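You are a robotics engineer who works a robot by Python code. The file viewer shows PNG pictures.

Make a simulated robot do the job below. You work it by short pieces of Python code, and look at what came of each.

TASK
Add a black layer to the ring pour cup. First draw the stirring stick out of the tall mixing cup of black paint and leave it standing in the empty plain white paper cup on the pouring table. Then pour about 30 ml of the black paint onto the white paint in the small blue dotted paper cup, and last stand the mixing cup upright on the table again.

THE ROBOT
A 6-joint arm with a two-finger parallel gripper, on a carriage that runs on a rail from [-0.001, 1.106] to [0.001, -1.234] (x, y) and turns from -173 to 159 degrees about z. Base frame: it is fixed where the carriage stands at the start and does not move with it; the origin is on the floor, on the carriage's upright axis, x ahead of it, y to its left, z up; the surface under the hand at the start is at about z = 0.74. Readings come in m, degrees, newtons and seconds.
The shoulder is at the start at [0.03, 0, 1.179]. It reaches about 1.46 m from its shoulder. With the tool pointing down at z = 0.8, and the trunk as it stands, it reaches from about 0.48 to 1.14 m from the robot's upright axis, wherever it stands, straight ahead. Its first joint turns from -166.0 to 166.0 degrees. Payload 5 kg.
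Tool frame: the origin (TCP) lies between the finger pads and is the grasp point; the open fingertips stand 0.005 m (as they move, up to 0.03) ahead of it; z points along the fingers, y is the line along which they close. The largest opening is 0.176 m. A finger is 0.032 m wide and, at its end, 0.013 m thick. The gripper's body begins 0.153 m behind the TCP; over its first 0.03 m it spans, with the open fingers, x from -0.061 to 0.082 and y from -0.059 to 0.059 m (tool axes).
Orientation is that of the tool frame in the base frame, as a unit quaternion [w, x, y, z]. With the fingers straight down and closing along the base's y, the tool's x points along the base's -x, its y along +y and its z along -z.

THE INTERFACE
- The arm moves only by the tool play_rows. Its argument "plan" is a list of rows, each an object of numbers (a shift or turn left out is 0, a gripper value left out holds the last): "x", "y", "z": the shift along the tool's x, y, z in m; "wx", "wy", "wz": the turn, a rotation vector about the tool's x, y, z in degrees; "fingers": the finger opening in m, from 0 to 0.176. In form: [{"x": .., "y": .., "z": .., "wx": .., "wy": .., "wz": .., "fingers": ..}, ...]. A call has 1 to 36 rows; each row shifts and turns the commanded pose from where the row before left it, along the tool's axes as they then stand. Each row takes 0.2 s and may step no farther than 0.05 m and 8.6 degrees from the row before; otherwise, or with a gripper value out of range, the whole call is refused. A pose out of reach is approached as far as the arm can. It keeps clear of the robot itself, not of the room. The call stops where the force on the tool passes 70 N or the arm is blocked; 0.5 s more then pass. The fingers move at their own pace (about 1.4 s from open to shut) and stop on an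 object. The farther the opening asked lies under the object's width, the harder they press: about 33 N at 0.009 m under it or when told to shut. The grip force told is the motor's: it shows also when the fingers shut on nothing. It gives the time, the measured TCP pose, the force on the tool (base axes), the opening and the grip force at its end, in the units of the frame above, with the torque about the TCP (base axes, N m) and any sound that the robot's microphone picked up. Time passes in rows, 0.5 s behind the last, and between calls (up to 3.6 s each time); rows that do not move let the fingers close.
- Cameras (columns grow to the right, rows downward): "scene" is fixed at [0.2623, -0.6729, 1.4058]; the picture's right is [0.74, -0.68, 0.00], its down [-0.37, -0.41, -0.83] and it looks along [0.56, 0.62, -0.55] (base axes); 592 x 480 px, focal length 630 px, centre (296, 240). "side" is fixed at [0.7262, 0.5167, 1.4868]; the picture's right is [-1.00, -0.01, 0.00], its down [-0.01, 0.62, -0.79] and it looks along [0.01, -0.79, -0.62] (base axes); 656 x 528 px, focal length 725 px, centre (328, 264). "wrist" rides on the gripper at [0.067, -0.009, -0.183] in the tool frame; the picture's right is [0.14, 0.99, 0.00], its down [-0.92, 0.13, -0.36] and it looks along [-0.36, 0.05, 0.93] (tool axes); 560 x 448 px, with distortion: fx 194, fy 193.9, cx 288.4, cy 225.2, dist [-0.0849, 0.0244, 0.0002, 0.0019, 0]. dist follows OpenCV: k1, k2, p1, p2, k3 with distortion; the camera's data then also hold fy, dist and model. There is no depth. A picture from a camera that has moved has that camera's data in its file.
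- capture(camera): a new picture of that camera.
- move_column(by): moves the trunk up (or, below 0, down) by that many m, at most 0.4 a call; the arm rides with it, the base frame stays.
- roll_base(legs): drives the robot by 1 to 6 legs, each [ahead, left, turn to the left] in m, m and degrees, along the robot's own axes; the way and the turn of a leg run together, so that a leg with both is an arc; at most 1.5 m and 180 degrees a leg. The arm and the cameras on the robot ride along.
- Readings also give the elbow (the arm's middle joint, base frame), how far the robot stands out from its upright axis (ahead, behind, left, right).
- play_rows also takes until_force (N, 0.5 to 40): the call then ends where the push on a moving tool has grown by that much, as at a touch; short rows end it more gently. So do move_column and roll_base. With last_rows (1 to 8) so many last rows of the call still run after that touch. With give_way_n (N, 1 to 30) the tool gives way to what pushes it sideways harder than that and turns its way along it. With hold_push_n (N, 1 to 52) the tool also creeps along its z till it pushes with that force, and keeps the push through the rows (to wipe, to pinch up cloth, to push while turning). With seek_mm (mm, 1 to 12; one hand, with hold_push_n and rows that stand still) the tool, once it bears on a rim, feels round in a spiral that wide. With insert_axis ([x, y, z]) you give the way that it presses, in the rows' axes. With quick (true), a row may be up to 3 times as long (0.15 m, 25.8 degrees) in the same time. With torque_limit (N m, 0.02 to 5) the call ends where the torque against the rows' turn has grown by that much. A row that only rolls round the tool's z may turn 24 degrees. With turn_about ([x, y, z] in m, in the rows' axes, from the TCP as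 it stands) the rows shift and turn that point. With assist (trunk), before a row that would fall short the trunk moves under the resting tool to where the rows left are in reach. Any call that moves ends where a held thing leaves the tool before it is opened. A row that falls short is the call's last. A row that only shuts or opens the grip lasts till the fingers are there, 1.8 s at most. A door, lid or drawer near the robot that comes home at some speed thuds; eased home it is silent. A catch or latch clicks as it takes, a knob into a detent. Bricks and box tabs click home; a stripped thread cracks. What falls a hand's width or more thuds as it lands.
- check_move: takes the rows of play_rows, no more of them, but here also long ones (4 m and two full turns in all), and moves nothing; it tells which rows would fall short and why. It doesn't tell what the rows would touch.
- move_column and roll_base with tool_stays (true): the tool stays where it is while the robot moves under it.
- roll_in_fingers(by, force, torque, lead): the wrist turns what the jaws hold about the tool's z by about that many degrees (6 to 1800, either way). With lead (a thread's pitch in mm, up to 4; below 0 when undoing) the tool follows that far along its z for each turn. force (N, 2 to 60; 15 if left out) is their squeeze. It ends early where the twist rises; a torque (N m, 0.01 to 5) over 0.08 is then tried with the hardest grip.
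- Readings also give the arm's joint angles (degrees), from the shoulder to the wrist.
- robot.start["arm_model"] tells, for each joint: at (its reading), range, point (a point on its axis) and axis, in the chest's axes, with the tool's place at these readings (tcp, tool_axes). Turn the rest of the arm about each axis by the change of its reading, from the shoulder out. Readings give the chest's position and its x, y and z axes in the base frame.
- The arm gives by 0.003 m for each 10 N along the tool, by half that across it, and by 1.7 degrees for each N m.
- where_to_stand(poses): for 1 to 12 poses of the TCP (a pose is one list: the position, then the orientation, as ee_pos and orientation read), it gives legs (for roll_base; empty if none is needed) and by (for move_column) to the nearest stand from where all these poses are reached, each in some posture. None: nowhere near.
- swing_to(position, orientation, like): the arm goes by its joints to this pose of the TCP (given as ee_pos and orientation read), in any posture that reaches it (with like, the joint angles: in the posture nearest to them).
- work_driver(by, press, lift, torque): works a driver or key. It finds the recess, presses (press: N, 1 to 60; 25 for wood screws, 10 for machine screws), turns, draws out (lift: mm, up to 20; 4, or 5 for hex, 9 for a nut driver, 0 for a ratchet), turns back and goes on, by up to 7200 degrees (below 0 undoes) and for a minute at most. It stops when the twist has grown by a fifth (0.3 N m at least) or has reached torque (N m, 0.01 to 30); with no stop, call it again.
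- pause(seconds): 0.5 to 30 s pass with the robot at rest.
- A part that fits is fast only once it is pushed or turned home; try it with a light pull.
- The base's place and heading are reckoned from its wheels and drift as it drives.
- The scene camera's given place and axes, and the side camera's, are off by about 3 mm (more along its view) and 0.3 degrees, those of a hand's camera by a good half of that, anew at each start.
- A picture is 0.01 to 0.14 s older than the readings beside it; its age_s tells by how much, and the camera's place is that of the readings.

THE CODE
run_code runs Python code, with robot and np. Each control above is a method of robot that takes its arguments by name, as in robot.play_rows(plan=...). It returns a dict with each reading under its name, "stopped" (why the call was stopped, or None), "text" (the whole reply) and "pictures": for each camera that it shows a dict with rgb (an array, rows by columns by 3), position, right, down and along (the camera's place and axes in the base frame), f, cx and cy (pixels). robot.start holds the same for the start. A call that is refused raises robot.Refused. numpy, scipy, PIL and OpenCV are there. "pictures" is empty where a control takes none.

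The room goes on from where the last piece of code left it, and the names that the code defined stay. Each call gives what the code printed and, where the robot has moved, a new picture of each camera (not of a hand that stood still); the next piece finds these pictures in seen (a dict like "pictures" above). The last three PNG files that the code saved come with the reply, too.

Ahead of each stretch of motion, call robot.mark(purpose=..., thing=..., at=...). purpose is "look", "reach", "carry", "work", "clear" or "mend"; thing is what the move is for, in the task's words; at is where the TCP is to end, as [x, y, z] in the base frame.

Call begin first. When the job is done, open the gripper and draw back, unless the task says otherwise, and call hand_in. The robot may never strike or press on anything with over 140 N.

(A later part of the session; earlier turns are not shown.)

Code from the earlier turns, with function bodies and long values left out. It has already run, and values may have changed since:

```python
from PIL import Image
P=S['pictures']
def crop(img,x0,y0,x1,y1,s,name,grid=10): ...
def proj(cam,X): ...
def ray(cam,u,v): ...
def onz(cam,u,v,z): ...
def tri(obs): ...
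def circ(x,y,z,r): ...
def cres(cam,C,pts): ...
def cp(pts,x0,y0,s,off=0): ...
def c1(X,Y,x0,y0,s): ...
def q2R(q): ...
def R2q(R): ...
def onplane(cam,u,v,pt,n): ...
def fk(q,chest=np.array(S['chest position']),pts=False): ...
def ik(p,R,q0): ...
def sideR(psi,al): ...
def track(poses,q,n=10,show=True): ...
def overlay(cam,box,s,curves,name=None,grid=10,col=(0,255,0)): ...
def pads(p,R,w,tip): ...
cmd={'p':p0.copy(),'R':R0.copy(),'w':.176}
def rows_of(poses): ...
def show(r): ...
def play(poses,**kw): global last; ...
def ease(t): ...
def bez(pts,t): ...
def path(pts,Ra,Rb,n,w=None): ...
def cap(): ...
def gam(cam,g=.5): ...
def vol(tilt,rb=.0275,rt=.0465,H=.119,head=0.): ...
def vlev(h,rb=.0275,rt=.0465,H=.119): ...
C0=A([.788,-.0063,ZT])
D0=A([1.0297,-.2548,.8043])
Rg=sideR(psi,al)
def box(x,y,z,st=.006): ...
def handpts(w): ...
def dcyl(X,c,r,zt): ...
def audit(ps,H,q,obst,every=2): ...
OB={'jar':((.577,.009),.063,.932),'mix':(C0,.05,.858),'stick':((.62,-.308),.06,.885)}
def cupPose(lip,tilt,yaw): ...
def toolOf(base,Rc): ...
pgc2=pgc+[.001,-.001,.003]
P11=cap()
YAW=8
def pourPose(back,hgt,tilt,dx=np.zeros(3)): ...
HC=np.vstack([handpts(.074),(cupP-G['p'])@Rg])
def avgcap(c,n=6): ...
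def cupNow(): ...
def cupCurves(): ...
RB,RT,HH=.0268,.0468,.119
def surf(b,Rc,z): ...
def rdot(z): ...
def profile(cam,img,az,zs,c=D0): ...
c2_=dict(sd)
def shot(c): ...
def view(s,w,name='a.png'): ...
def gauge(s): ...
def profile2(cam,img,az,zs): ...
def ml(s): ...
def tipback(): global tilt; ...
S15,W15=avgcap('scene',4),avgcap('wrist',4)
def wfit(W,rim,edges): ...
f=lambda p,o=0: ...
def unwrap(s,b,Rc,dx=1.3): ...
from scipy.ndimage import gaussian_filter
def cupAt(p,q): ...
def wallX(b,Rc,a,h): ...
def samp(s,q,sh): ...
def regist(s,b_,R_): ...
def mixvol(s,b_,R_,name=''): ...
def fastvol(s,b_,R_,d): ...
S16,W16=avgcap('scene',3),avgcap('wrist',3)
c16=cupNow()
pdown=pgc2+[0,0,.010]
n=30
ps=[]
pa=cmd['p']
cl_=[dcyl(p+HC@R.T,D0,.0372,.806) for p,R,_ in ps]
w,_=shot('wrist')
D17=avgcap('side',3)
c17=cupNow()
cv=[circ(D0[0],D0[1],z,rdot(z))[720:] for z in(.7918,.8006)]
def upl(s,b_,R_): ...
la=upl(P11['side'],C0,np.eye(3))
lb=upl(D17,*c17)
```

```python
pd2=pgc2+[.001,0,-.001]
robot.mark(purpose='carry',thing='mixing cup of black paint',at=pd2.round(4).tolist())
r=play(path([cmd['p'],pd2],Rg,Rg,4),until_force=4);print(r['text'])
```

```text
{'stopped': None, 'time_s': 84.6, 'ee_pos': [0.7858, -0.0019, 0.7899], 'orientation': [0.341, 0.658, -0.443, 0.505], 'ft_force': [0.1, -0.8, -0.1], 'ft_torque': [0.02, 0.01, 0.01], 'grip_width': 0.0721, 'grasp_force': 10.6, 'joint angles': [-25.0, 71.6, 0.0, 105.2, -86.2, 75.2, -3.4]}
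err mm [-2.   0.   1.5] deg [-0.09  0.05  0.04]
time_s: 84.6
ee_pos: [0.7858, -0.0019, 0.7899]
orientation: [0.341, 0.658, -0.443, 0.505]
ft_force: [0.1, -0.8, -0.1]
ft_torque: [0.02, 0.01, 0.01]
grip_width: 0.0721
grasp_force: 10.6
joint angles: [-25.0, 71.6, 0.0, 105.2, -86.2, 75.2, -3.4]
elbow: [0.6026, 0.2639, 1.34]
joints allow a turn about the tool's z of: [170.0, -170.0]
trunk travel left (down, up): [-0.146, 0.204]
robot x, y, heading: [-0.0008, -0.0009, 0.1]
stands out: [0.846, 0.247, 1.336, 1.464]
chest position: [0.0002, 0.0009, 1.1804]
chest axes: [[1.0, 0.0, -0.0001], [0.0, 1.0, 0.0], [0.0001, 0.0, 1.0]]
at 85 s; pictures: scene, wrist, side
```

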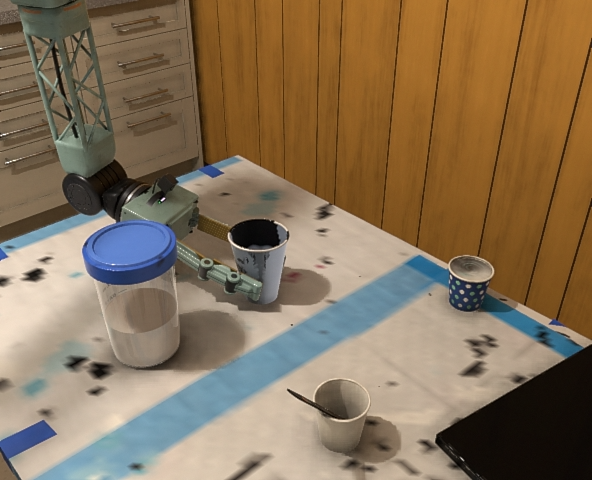

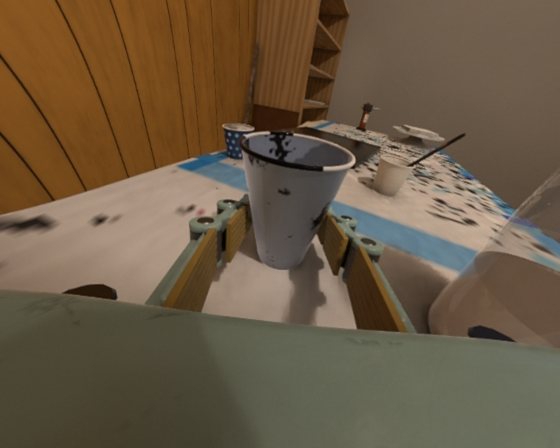

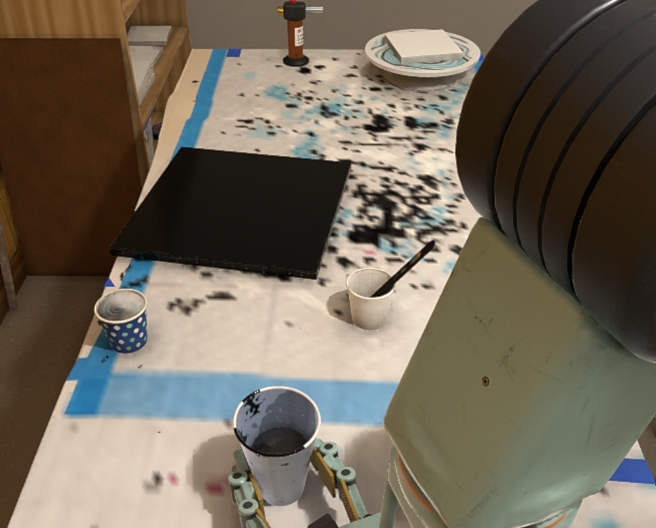

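```python
pa=cmd['p'];pend=pa-Rg[:,2]*.15+[.015,0,.08]
ps=[(pa,Rg,.115)]+path([pa,pa-Rg[:,2]*.12,pend],Rg,Rg,9)
H=handpts(.115);print([int(1e3*dcyl(p+H@R.T,*OB['jar'])) for p,R,_ in ps])
robot.mark(purpose='clear',thing='mixing cup of black paint',at=pend.round(4).tolist())
r=play(ps)
F=cap()
Image.fromarray(np.hstack([crop(x['scene']['rgb'],210,190,510,470,2,None,0) for x in(P,F)])).save('a.png')
```

```text
[42, 42, 43, 43, 45, 48, 54, 60, 64, 66]
{'stopped': None, 'time_s': 87.5, 'ee_pos': [0.7475, 0.1324, 0.9079], 'orientation': [0.34, 0.659, -0.444, 0.504], 'ft_force': [-0.5, 0.2, 0.7], 'ft_torque': [0.05, 0.03, -0.02], 'grip_width': 0.1144, 'grasp_force': 0.2, 'joint angles': [-35.8, 61.8, 0.0, 106.0, -73.4, 78.0, -12.1]}
err mm [-1.1 -0.   0.7] deg [0.14 0.09 0.03]
None None None
at 88 s; pictures: scene, wrist, side, a.png
```

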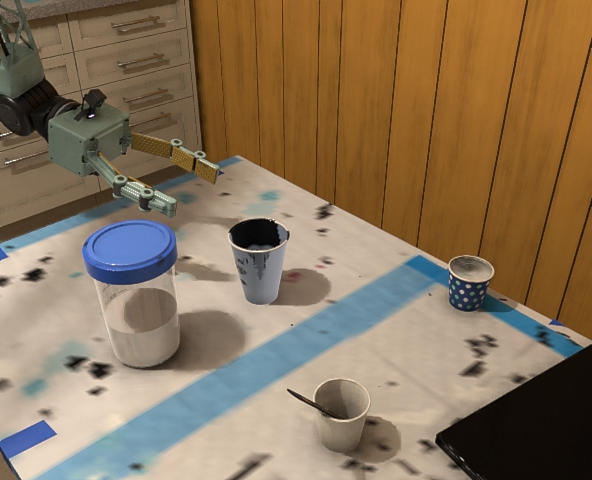

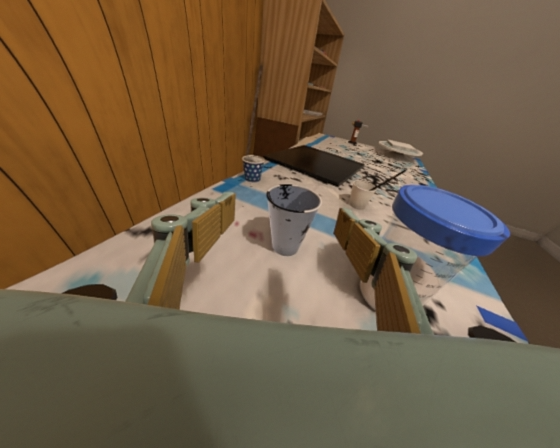

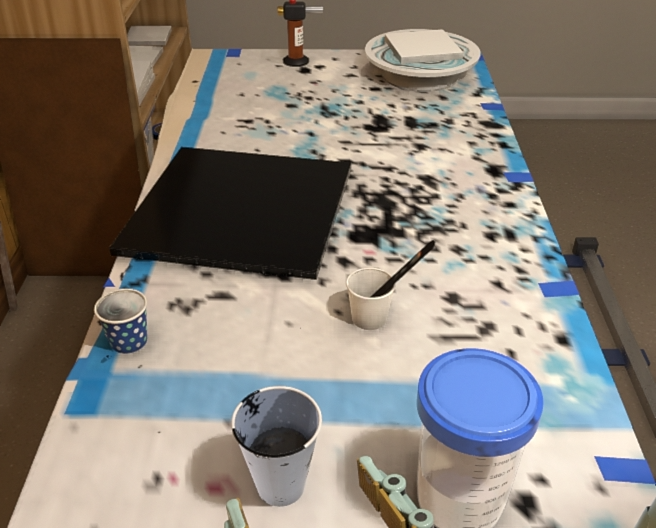

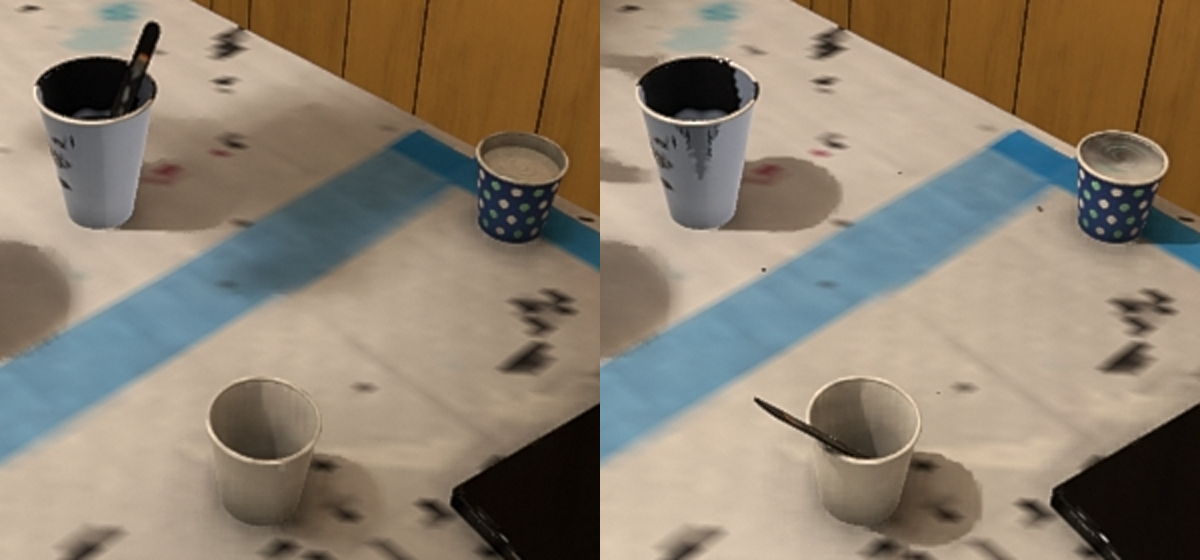

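Request:
hand_in()

```text
Handed in.
```

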